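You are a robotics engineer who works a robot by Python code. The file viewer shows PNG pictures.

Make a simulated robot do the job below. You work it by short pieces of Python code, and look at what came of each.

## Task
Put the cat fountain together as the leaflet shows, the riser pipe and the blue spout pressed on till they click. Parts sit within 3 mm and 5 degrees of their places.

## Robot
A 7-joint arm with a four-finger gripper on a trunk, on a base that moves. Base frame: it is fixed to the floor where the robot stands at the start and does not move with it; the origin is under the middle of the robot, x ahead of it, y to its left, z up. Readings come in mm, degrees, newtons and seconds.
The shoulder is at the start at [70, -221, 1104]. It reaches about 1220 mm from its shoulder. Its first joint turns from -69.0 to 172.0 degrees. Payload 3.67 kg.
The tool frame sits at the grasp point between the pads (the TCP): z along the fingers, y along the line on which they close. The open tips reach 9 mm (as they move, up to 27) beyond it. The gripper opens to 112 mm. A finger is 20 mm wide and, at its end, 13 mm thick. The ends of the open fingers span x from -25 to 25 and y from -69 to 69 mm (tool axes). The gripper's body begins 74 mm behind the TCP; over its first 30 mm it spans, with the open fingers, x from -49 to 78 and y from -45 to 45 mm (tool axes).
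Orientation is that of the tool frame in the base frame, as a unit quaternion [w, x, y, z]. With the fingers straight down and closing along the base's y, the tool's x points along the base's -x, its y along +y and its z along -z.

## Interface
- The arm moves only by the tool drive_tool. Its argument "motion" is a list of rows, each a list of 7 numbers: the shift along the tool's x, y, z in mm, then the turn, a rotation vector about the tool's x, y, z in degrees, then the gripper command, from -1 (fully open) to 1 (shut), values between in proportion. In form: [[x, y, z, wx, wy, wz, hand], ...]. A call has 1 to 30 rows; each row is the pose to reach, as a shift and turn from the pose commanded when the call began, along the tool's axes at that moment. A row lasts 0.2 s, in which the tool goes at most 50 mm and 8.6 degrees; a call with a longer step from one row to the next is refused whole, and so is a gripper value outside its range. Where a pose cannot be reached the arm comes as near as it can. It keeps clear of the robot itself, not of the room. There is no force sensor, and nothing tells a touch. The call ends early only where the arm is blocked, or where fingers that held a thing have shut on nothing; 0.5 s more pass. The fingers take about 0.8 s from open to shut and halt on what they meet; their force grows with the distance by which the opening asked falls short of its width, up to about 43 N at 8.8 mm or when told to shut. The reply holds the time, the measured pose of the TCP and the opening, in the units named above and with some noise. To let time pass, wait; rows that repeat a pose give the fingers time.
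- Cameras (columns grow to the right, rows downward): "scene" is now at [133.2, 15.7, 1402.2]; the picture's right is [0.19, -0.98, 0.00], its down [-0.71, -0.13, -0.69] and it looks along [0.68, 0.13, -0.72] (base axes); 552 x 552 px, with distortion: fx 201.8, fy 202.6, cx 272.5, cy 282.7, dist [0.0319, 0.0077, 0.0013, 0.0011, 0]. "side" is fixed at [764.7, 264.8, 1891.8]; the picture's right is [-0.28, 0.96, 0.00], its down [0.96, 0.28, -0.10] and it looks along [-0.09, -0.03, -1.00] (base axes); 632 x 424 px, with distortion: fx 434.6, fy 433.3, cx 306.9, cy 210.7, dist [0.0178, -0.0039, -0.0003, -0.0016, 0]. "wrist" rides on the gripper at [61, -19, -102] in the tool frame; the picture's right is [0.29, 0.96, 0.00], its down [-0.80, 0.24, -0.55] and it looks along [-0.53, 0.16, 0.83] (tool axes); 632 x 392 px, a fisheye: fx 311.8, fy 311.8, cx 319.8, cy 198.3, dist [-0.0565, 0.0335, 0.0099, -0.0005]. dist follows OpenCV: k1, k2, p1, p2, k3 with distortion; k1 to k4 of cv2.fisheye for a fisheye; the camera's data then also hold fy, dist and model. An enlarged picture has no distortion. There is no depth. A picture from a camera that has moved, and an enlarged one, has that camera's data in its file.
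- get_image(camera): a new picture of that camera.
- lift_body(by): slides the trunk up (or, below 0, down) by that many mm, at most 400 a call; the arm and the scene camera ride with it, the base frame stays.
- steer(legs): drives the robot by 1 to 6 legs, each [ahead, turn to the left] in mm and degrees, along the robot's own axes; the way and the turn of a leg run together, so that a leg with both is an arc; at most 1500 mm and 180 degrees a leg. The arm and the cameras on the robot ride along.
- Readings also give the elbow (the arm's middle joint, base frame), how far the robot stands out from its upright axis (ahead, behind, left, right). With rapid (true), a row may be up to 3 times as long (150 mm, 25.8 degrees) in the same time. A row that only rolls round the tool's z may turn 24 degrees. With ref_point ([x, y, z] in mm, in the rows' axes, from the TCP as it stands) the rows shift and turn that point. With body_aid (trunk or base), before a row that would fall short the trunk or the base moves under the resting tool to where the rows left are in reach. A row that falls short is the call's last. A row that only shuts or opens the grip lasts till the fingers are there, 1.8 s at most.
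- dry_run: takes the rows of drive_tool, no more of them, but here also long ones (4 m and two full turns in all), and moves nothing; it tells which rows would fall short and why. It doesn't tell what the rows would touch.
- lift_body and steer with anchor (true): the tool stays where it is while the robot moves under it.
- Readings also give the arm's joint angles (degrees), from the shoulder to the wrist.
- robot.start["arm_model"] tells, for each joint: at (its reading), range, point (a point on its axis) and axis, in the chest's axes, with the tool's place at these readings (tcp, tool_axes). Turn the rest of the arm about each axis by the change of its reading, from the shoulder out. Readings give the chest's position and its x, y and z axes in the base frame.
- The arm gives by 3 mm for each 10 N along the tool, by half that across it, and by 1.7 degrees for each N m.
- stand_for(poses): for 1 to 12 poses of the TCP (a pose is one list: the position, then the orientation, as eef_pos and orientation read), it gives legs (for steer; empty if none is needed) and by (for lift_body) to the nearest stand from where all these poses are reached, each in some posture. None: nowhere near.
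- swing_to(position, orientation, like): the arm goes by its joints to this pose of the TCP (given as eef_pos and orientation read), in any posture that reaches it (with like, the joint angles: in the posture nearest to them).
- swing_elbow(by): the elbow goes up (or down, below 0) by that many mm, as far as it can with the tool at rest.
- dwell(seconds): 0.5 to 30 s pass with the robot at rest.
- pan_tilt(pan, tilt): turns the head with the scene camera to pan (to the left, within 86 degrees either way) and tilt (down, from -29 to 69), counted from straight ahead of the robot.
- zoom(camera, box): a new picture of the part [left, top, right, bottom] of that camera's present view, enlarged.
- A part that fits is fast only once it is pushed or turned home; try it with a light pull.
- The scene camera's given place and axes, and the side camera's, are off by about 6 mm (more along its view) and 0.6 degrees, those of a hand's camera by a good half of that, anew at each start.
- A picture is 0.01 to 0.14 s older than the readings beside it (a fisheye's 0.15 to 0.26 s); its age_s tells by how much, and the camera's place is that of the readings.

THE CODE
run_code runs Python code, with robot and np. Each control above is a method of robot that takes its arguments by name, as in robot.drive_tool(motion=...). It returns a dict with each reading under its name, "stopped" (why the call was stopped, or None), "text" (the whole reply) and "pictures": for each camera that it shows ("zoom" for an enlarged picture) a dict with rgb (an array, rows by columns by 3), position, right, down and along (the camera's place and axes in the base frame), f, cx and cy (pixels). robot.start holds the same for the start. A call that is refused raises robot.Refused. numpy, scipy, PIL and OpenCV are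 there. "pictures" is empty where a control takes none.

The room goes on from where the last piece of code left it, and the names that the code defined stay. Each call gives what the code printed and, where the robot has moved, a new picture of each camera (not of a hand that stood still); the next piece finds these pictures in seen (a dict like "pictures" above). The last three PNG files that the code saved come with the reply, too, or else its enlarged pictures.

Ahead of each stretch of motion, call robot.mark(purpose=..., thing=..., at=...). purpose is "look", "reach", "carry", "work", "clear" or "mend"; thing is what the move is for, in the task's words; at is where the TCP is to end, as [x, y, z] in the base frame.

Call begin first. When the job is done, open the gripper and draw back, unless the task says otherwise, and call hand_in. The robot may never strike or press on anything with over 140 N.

Request:
begin()

```text
The code runs in /workdir/runs/start0.
clock: 0.0
eef_pos: [331.3, 424.4, 1048.5]
orientation: [0.0, 0.0, 1.0, 0.0]
gripper_width: 111.9
joint angles: [117.6, -18.3, 93.0, 97.3, 115.4, 81.1, -65.7]
elbow: [494.4, -25.7, 1329.6]
trunk travel left (down, up): [-552.0, 288.0]
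robot x, y, heading: [-2.6, -0.7, 0.0]
stands out: [592.0, 280.0, 503.0, 306.0]
chest position: [0.3, 0.9, 1104.3]
chest axes: [[1.0, 0.0, -0.0001], [0.0, 1.0, -0.0001], [0.0001, 0.0001, 1.0]]
head pan, tilt: [10.7, 46.2]
at 0 s; pictures: scene, wrist, side
```

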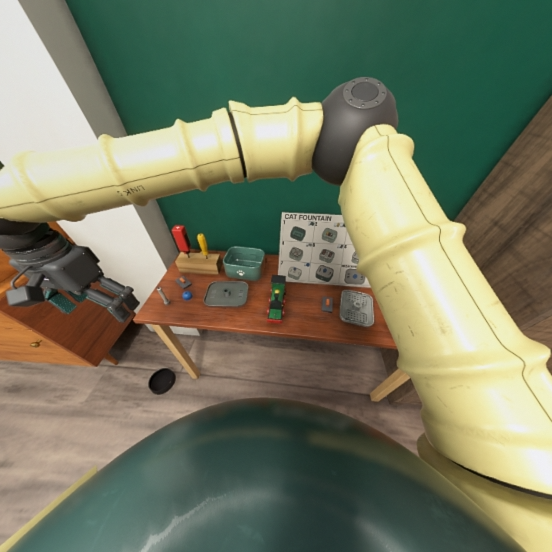

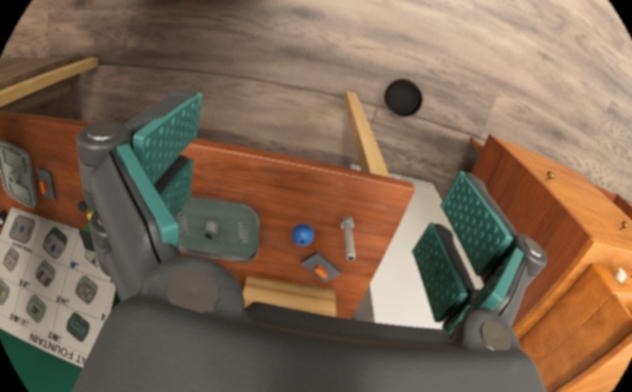

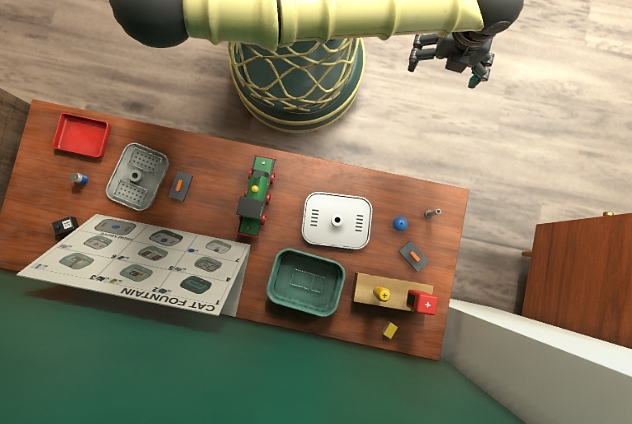

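```python
print(robot.start.keys())
print(robot.start['text'])
print(robot.start['arm_model'])
from PIL import Image
r=robot.zoom(camera='side',box=[10,160,260,360])
p=r['pictures']['zoom']; print({k:v for k,v in p.items() if k!='rgb'}, p['rgb'].shape)
Image.fromarray(p['rgb'][::-1,::-1]).resize((p['rgb'].shape[1]*2,p['rgb'].shape[0]*2),Image.LANCZOS).save('a.png')
r=robot.zoom(camera='scene',box=[275,202,370,297])
p=r['pictures']['zoom']; print({k:v for k,v in p.items() if k!='rgb'}, p['rgb'].shape)
Image.fromarray(p['rgb']).resize((p['rgb'].shape[1]*2,p['rgb'].shape[0]*2),Image.LANCZOS).save('b.png')
```

```text
dict_keys(['stopped', 'text', 'clock', 'eef_pos', 'orientation', 'gripper_width', 'joint angles', 'elbow', 'trunk travel left (down, up)', 'robot x, y, heading', 'stands out', 'chest position', 'chest axes', 'head pan, tilt', 'pictures', 'arm_model'])
clock: 0.0
eef_pos: [331.3, 424.4, 1048.5]
orientation: [0.0, 0.0, 1.0, 0.0]
gripper_width: 111.9
joint angles: [117.6, -18.3, 93.0, 97.3, 115.4, 81.1, -65.7]
elbow: [494.4, -25.7, 1329.6]
trunk travel left (down, up): [-552.0, 288.0]
robot x, y, heading: [-2.6, -0.7, 0.0]
stands out: [592.0, 280.0, 503.0, 306.0]
chest position: [0.3, 0.9, 1104.3]
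chest axes: [[1.0, 0.0, -0.0001], [0.0, 1.0, -0.0001], [0.0001, 0.0001, 1.0]]
head pan, tilt: [10.7, 46.2]
{'at': [117.61, -18.3, 92.95, 97.29, 115.36, 81.07, -65.66], 'range': [[-66.0, 170.0], [-23.0, 147.0], [-147.0, 147.0], [2.0, 144.0], [-164.0, 164.0], [-115.0, 115.0], [-172.0, 172.0]], 'point': [[69.8, -136.2, 0.1], [69.8, -221.5, 0.1], [201.1, -172.6, 68.7], [496.3, -23.6, 225.3], [463.0, 130.5, 217.0], [330.4, 424.5, 166.5], [330.5, 424.5, 111.5]], 'axis': [[0.0, -1.0, -0.0001], [0.4635, 0.0, -0.8861], [0.8413, 0.314, 0.4401], [-0.4486, -0.0489, 0.8924], [-0.4061, 0.9006, -0.1547], [-0.9116, -0.4112, -0.0008], [0.0005, 0.0008, -1.0]], 'slides': [False, False, False, False, False, False, False], 'tcp': [330.6, 424.7, -55.0], 'tool_axes': [[-1.0, 0.001, -0.0005], [0.001, 1.0, 0.0008], [0.0005, 0.0008, -1.0]]}
{'position': array([ 764.7,  264.8, 1891.8]), 'right': array([-0.2799,  0.96  ,  0.    ]), 'down': array([ 0.9555,  0.2786, -0.0974]), 'along': array([-0.0935, -0.0273, -0.9952]), 'f': 914.8, 'cx': 674.2, 'cy': 106.8, 'age_s': 0.054} (421, 632, 3)
{'position': array([ 133.2,   15.7, 1402.2]), 'right': array([ 0.1856, -0.9826,  0.    ]), 'down': array([-0.7088, -0.1339, -0.6925]), 'along': array([ 0.6805,  0.1285, -0.7214]), 'f': 1181.2, 'cx': -13.7, 'cy': 468.7, 'age_s': 0.045} (552, 552, 3)
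at 0 s; pictures: a.png, b.png
```

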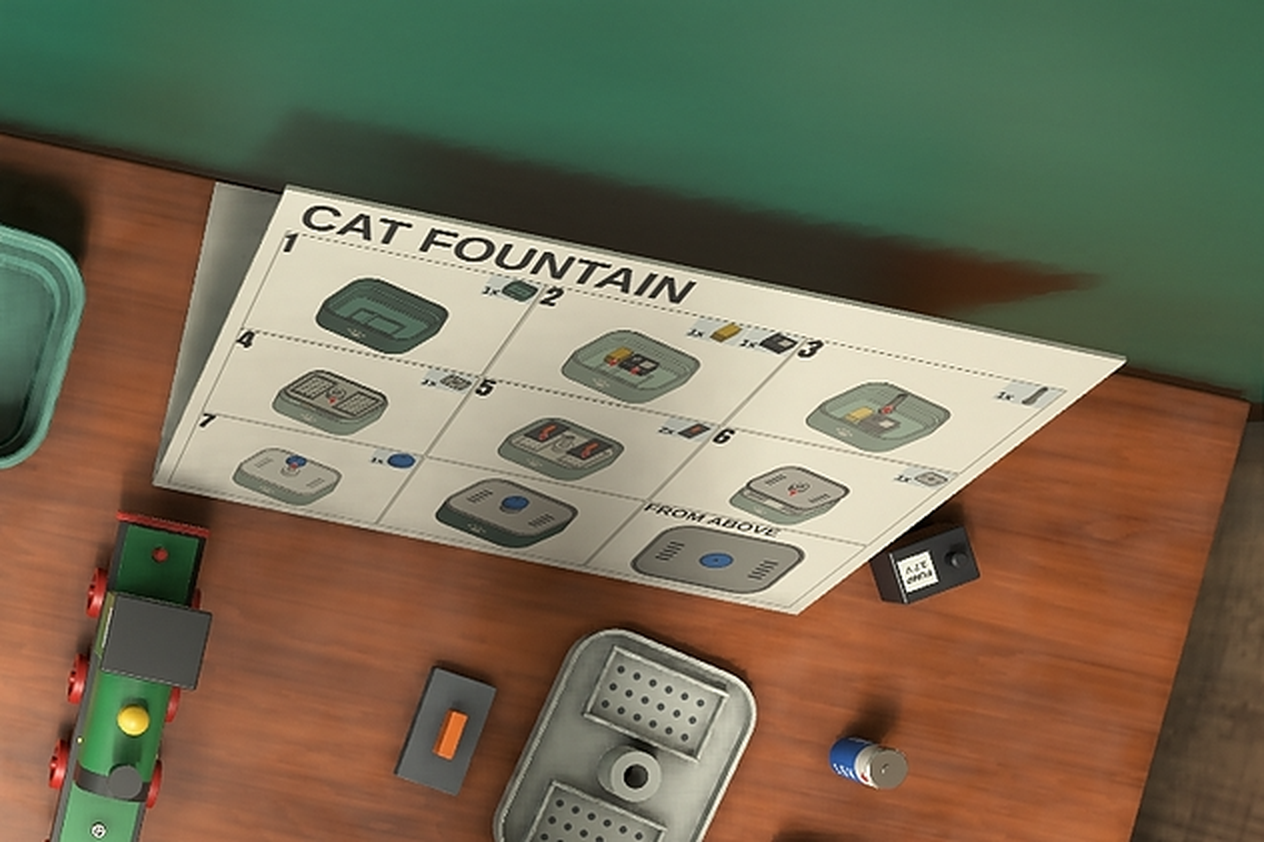

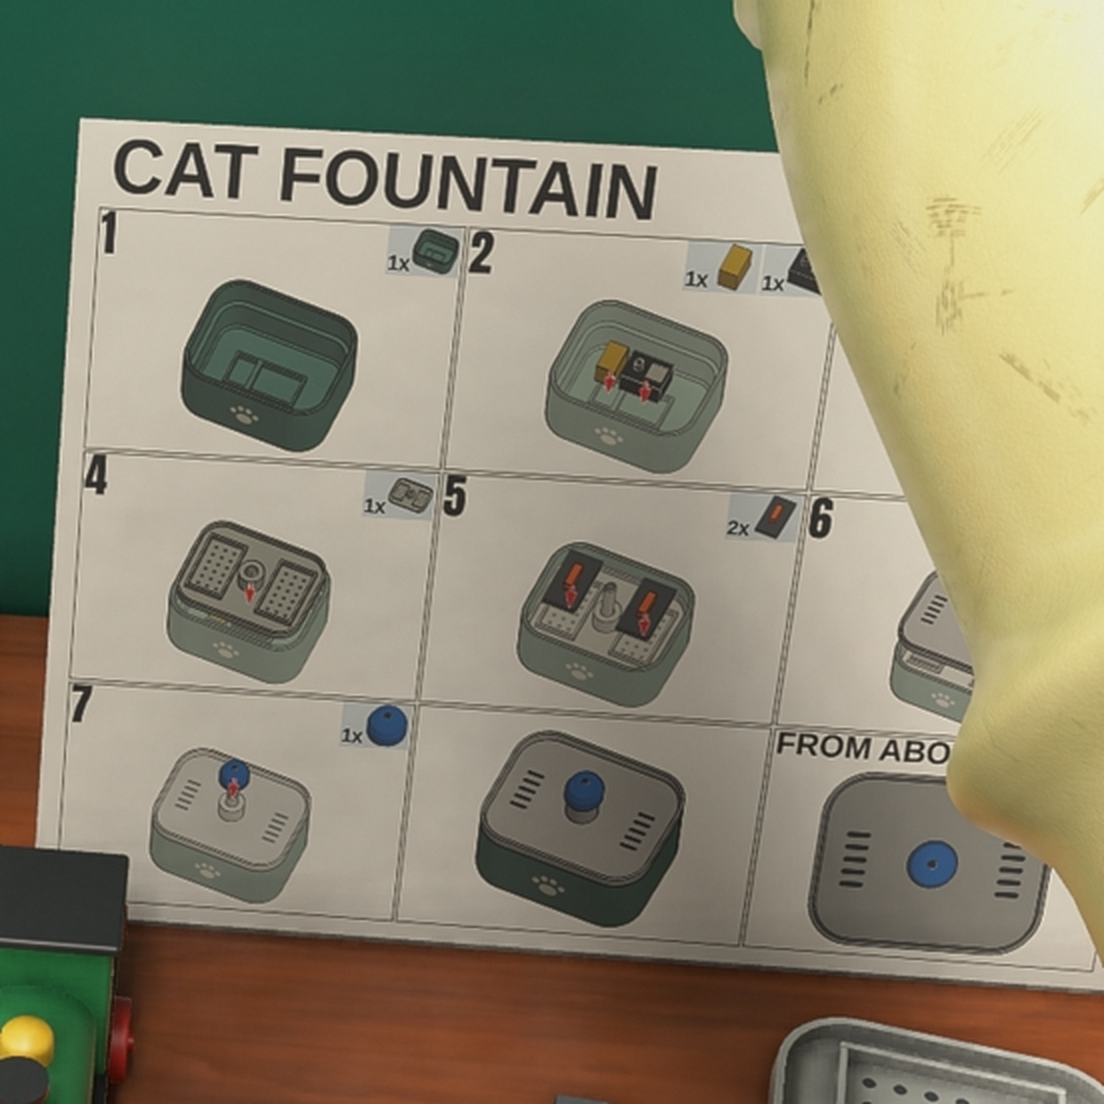

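```python
import cv2
from PIL import Image, ImageDraw
from scipy.spatial.transform import Rotation as Rot
Z={}
def zm(cam,cx,cy,w=None,name=None,sc=2,save=True):
    W,H={'side':(632,424),'scene':(552,552),'wrist':(632,392)}[cam]
    if w is None: w=W/6
    h=w*H/W
    l=min(max(cx-w/2,0),W-w); t=min(max(cy-h/2,0),H-h)
    r=robot.zoom(camera=cam,box=[l,t,l+w,t+h])
    p=r['pictures']['zoom']
    if name:
        Z[name]=p
        if save: sv(p['rgb'],name,sc)
    return p
def sv(rgb,name,sc=2):
    Image.fromarray(rgb).resize((int(rgb.shape[1]*sc),int(rgb.shape[0]*sc)),Image.BICUBIC).save(name+'.png')
zm('side',306,283,130,'s_basin')
zm('side',415,237,130,'s_small')
zm('side',70,222,None,'s_pump')
for k in Z: print(k,{a:b for a,b in Z[k].items() if a!='rgb'})
for k,p in robot.start['pictures'].items(): print(k,{a:b for a,b in p.items() if a!='rgb'})
```

```text
s_basin {'position': array([ 764.7,  264.8, 1891.8]), 'right': array([-0.2799,  0.96  ,  0.    ]), 'down': array([ 0.9555,  0.2786, -0.0974]), 'along': array([-0.0935, -0.0273, -0.9952]), 'f': 2094.0, 'cx': 319.9, 'cy': -138.6, 'age_s': 0.054}
s_small {'position': array([ 764.7,  264.8, 1891.8]), 'right': array([-0.2799,  0.96  ,  0.    ]), 'down': array([ 0.9555,  0.2786, -0.0974]), 'along': array([-0.0935, -0.0273, -0.9952]), 'f': 2094.0, 'cx': -204.6, 'cy': 83.6, 'age_s': 0.054}
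s_pump {'position': array([ 764.7,  264.8, 1891.8]), 'right': array([-0.2799,  0.96  ,  0.    ]), 'down': array([ 0.9555,  0.2786, -0.0974]), 'along': array([-0.0935, -0.0273, -0.9952]), 'f': 2597.9, 'cx': 1720.4, 'cy': 143.1, 'age_s': 0.054}
scene {'position': array([ 133.2,   15.7, 1402.2]), 'right': array([ 0.1856, -0.9826,  0.    ]), 'down': array([-0.7088, -0.1339, -0.6925]), 'along': array([ 0.6805,  0.1285, -0.7214]), 'f': 201.8, 'cx': 272.5, 'cy': 282.7, 'fy': 202.6, 'dist': array([0.0319, 0.0077, 0.0013, 0.0011, 0.    ]), 'model': 'radial', 'age_s': 0.045}
wrist {'position': array([ 269.7,  407. , 1151.6]), 'right': array([-0.2871,  0.9579,  0.0023]), 'down': array([0.797 , 0.2376, 0.5552]), 'along': array([ 0.5313,  0.1612, -0.8317]), 'f': 311.8, 'cx': 319.8, 'cy': 198.3, 'fy': 311.8, 'dist': array([-0.0565,  0.0335,  0.0099, -0.0005]), 'model': 'fisheye', 'age_s': 0.249}
side {'position': array([ 764.7,  264.8, 1891.8]), 'right': array([-0.2799,  0.96  ,  0.    ]), 'down': array([ 0.9555,  0.2786, -0.0974]), 'along': array([-0.0935, -0.0273, -0.9952]), 'f': 434.6, 'cx': 306.9, 'cy': 210.7, 'fy': 433.3, 'dist': array([ 0.0178, -0.0039, -0.0003, -0.0016,  0.    ]), 'model': 'radial', 'age_s': 0.054}
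at 0 s; pictures: s_basin.png, s_small.png, s_pump.png
```

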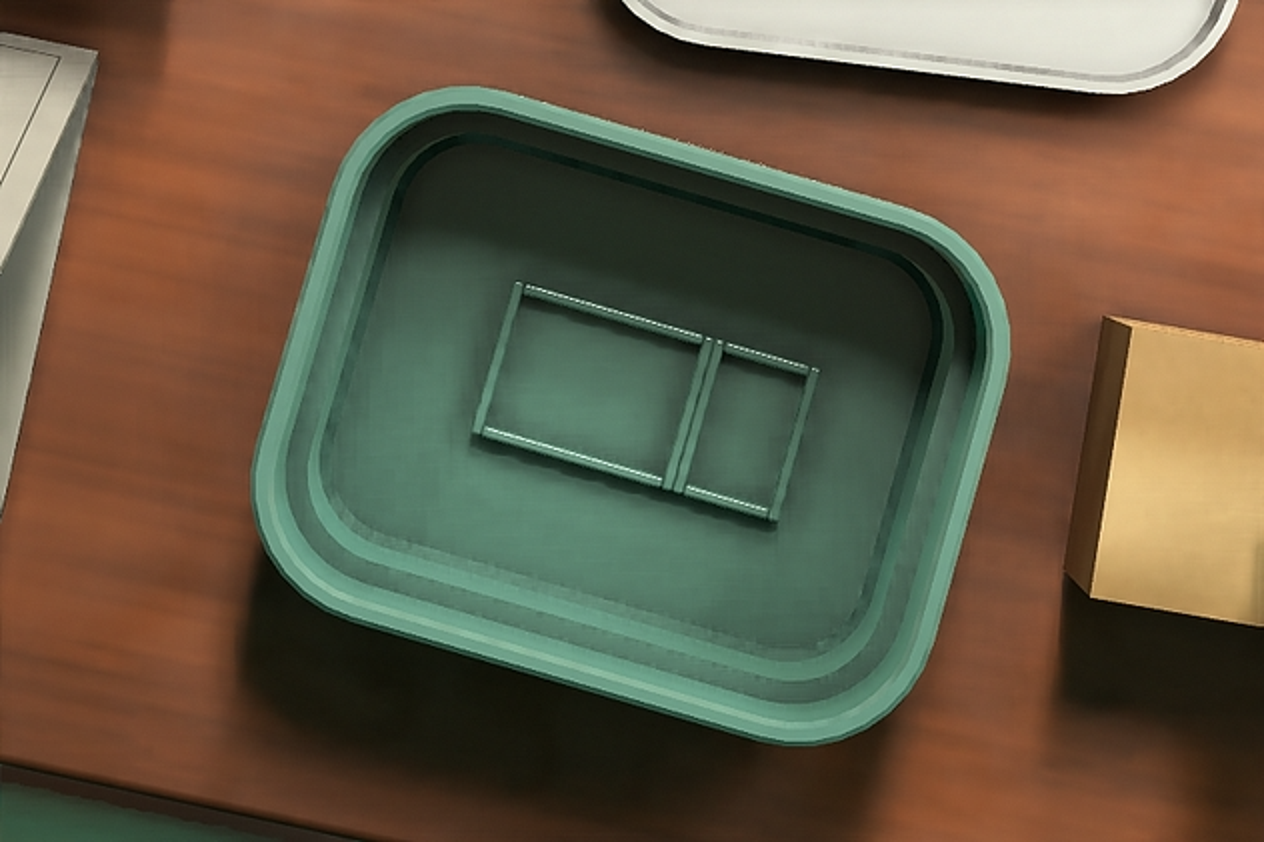

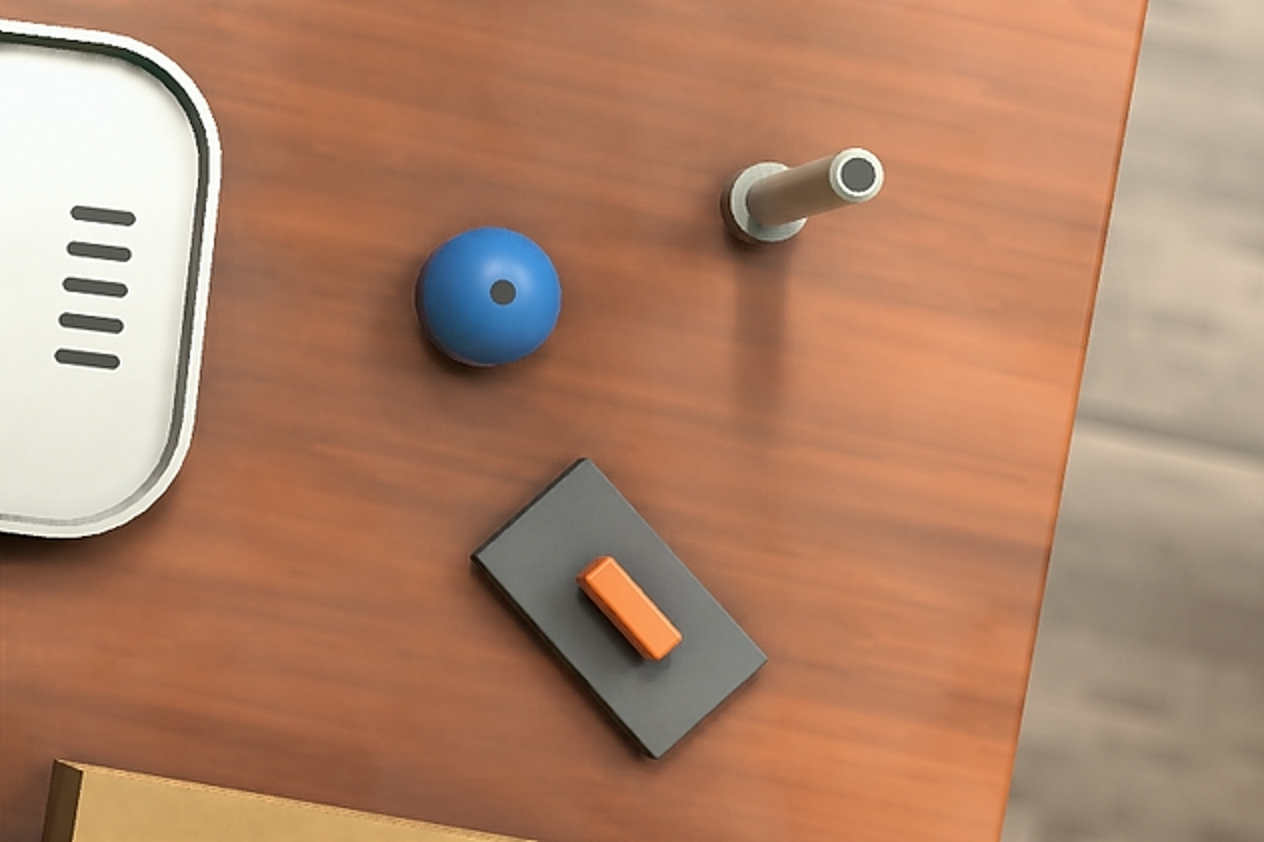

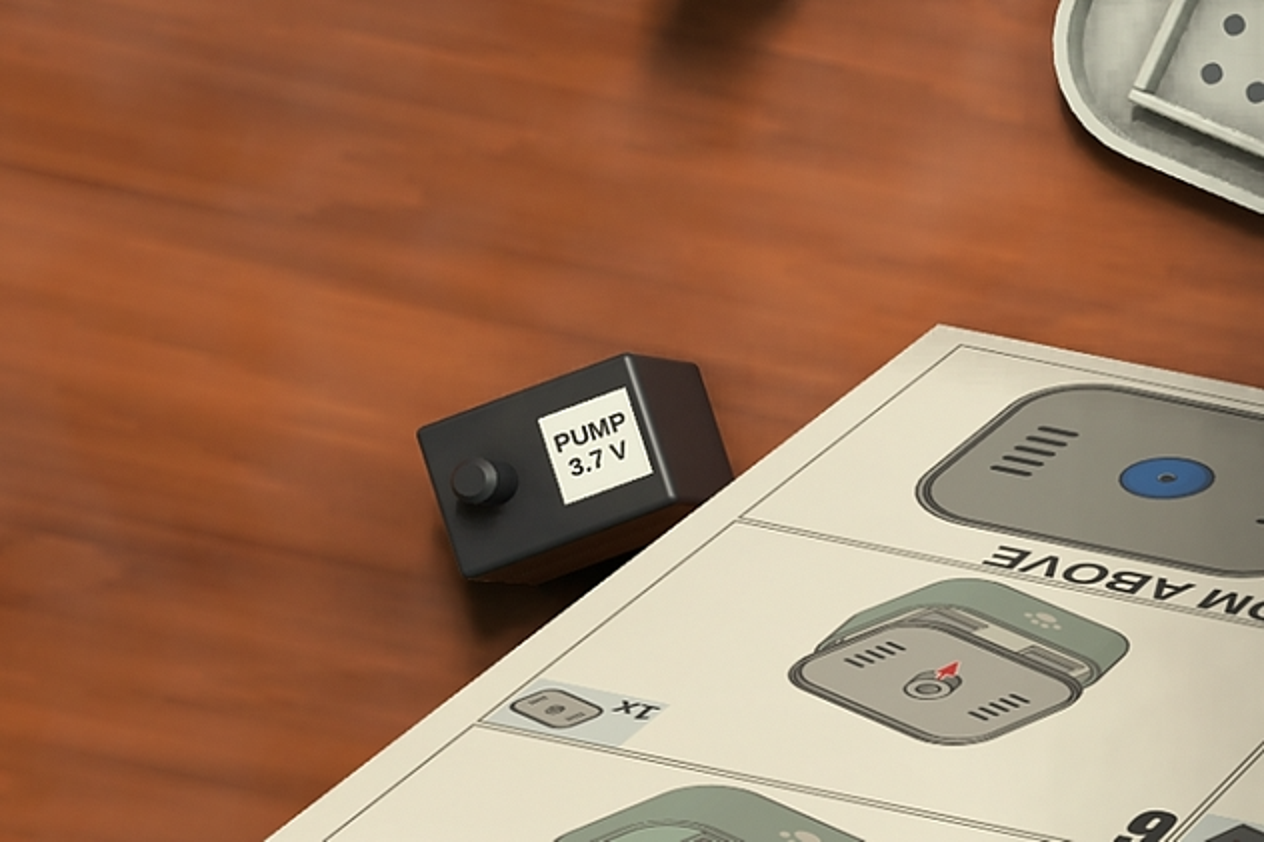

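```python
zm('side',398,310,130,'s_sponge')
zm('side',338,220,None,'s_lid')
zm('side',148,178,120,'s_tray')
```

```text
at 0 s; pictures: s_sponge.png, s_lid.png, s_tray.png
```

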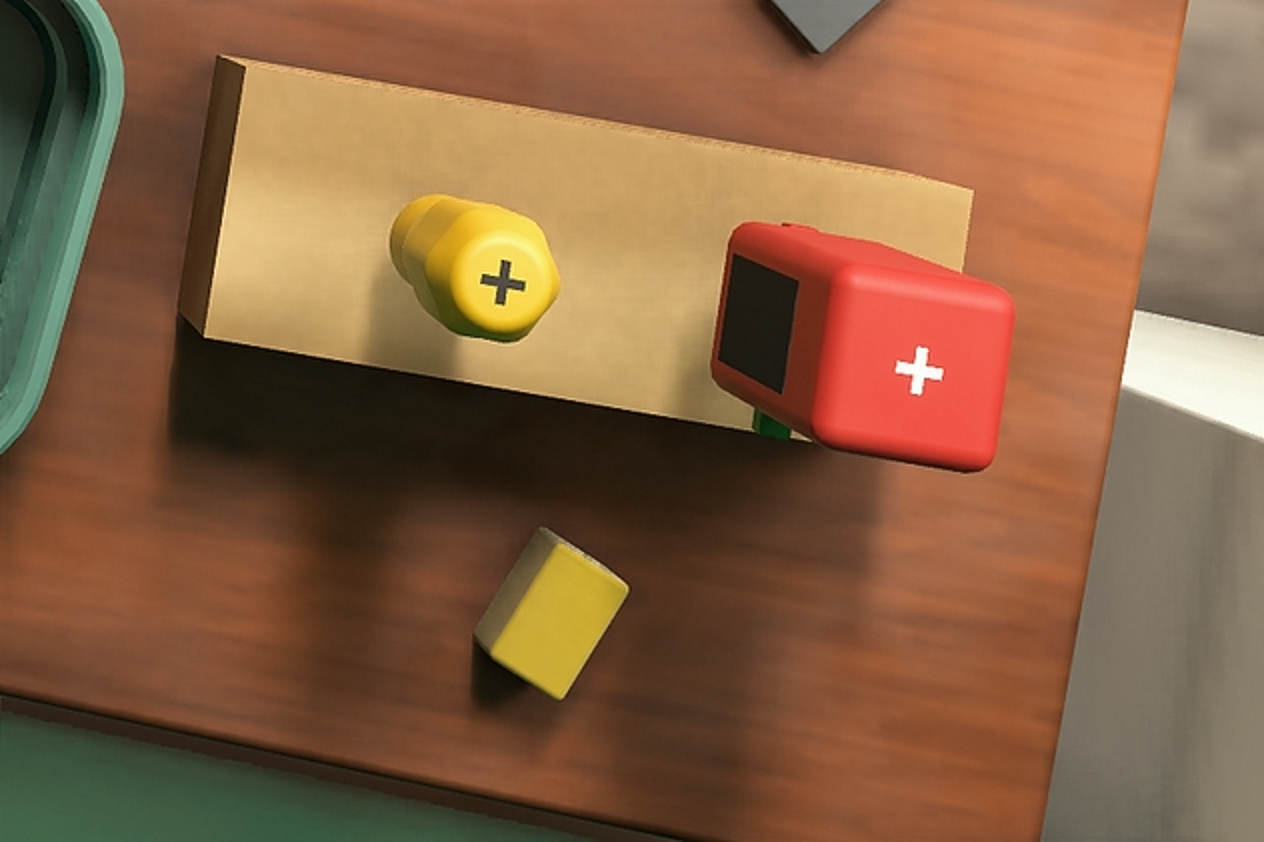

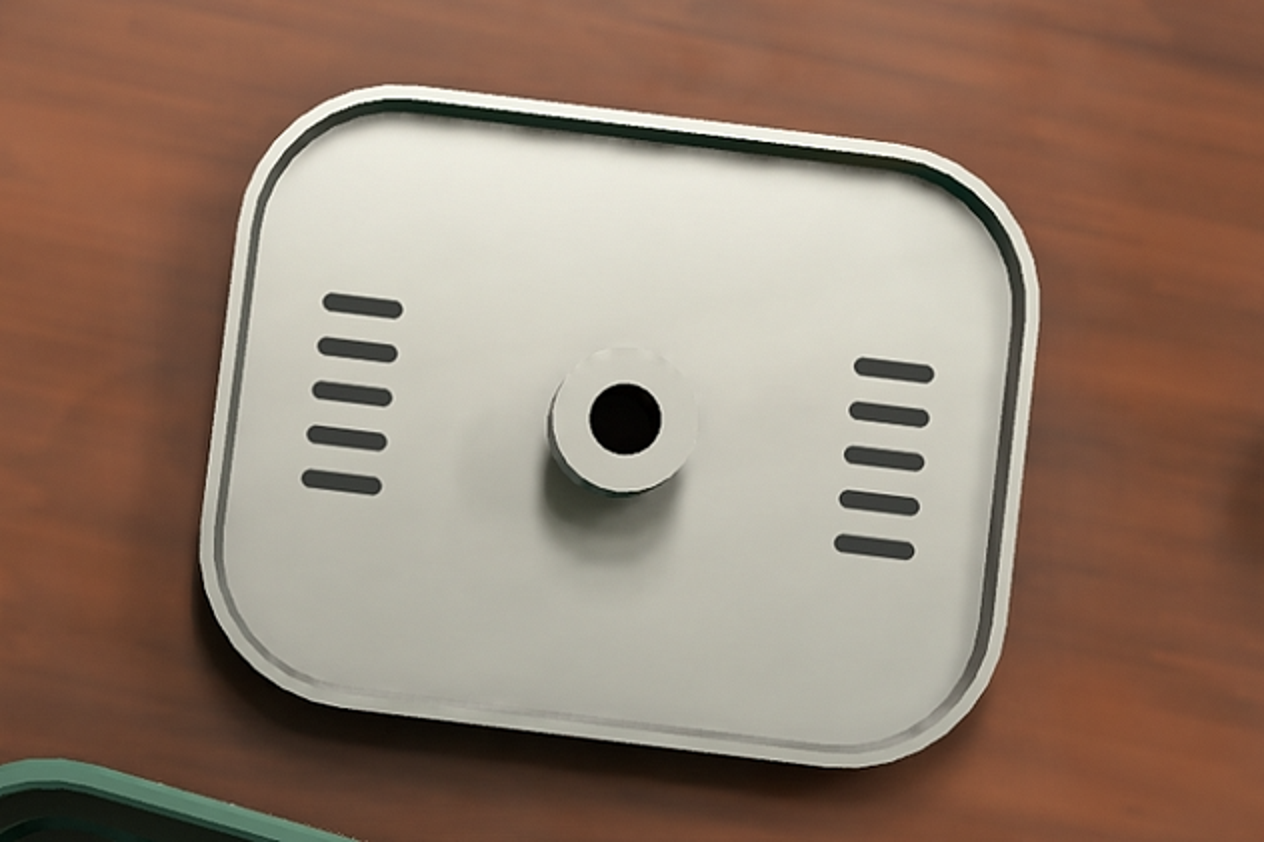

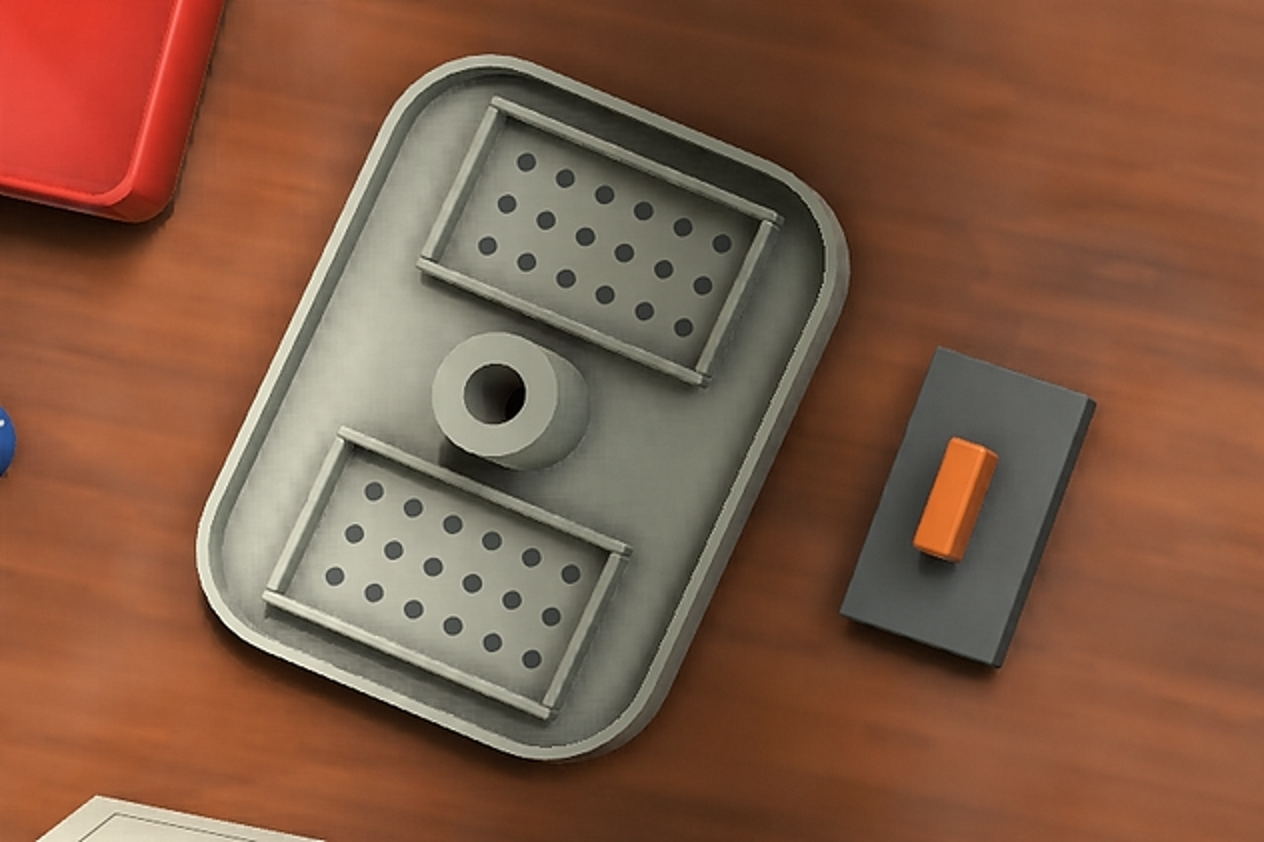

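```python
zm('scene',232,275,None,'h_basin')
zm('scene',180,280,None,'h_small')
zm('scene',345,305,None,'h_tray')
```

```text
at 0 s; pictures: h_basin.png, h_small.png, h_tray.png
```

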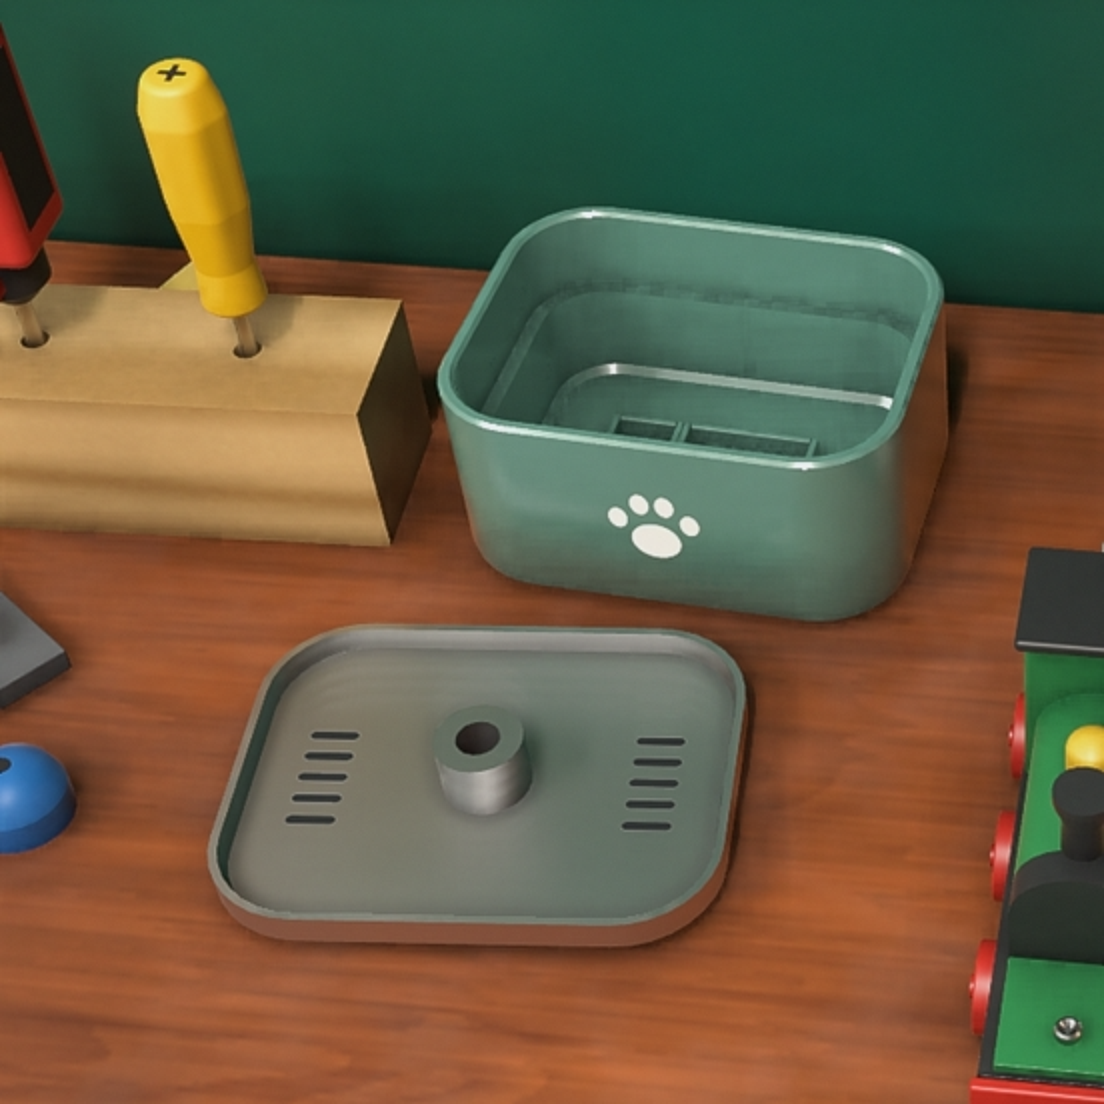

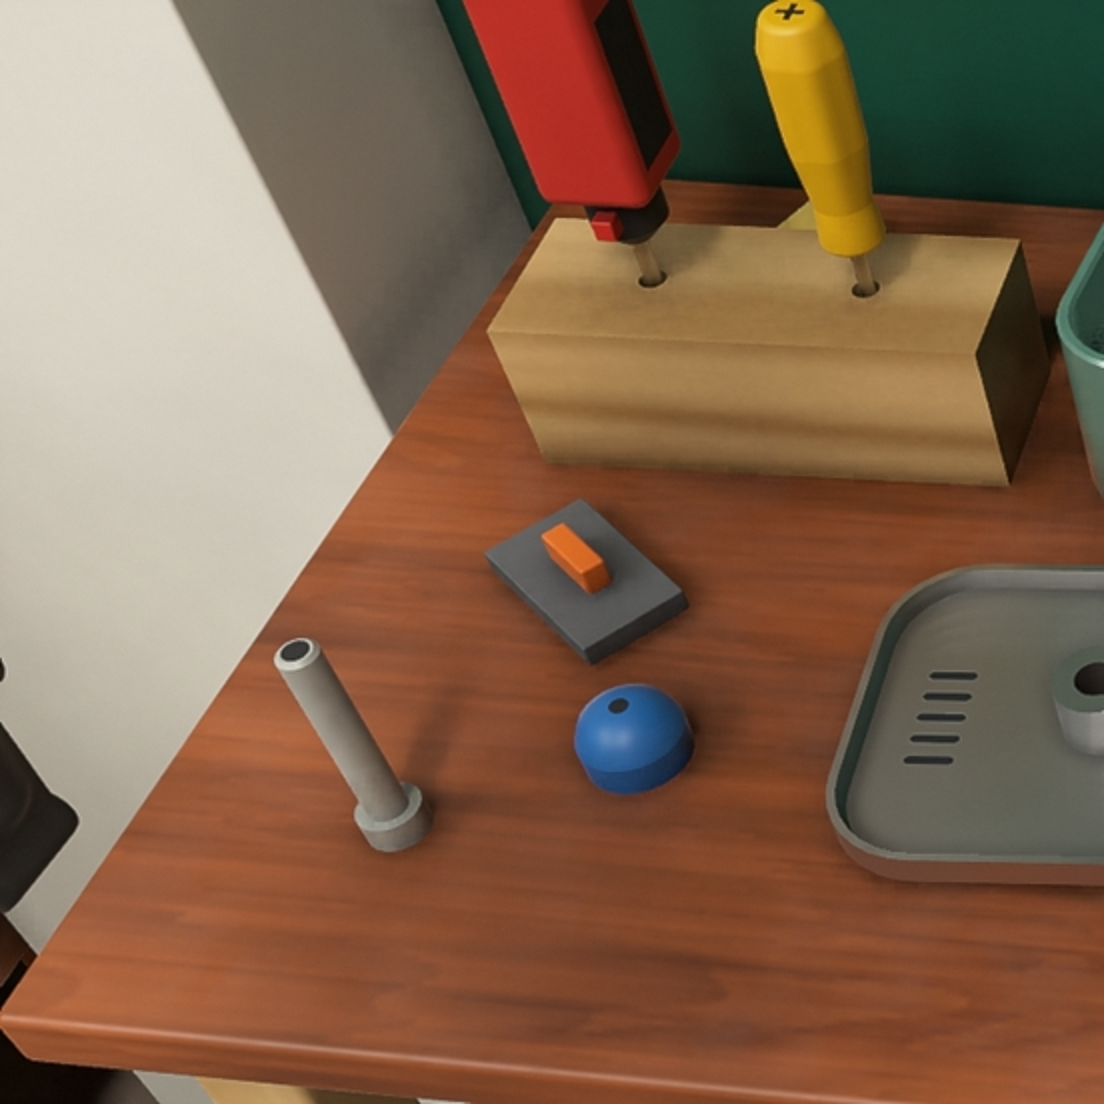

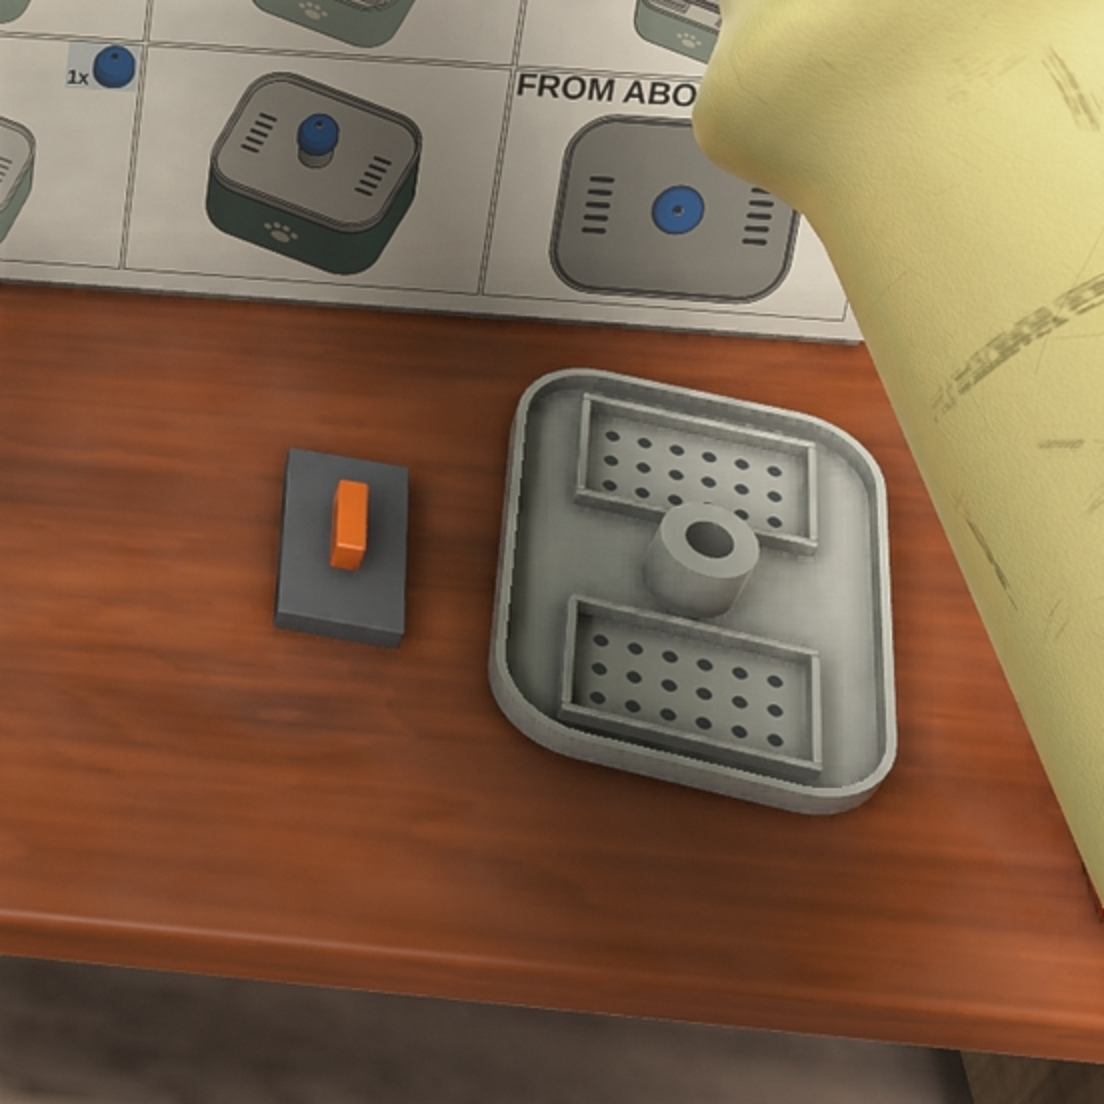

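```python
zm('wrist',325,250,None,'w0_small')
zm('wrist',222,230,None,'w0_lid')
zm('wrist',52,175,None,'w0_tray')
for k in ['w0_small','w0_lid','w0_tray']: print(k,{a:b for a,b in Z[k].items() if a!='rgb'},Z[k]['rgb'].shape)
r=robot.get_image(camera='wrist'); print(r['text']); print(r.keys())
```

```text
w0_small {'position': array([ 269.7,  407. , 1151.6]), 'right': array([-0.2871,  0.9579,  0.0023]), 'down': array([0.797 , 0.2376, 0.5552]), 'along': array([ 0.5313,  0.1612, -0.8317]), 'f': 1795.1, 'cx': 283.8, 'cy': 7.5, 'age_s': 0.249} (632, 632, 3)
w0_lid {'position': array([ 269.7,  407. , 1151.6]), 'right': array([-0.2871,  0.9579,  0.0023]), 'down': array([0.797 , 0.2376, 0.5552]), 'along': array([ 0.5313,  0.1612, -0.8317]), 'f': 1598.4, 'cx': 864.6, 'cy': 133.7, 'age_s': 0.249} (632, 632, 3)
w0_tray {'position': array([ 269.7,  407. , 1151.6]), 'right': array([-0.2871,  0.9579,  0.0023]), 'down': array([0.797 , 0.2376, 0.5552]), 'along': array([ 0.5313,  0.1612, -0.8317]), 'f': 721.7, 'cx': 1240.9, 'cy': 406.6, 'age_s': 0.249} (632, 632, 3)
taken
dict_keys(['stopped', 'text', 'taken', 'pictures'])
at 0 s; pictures: w0_small.png, w0_lid.png, w0_tray.png
```

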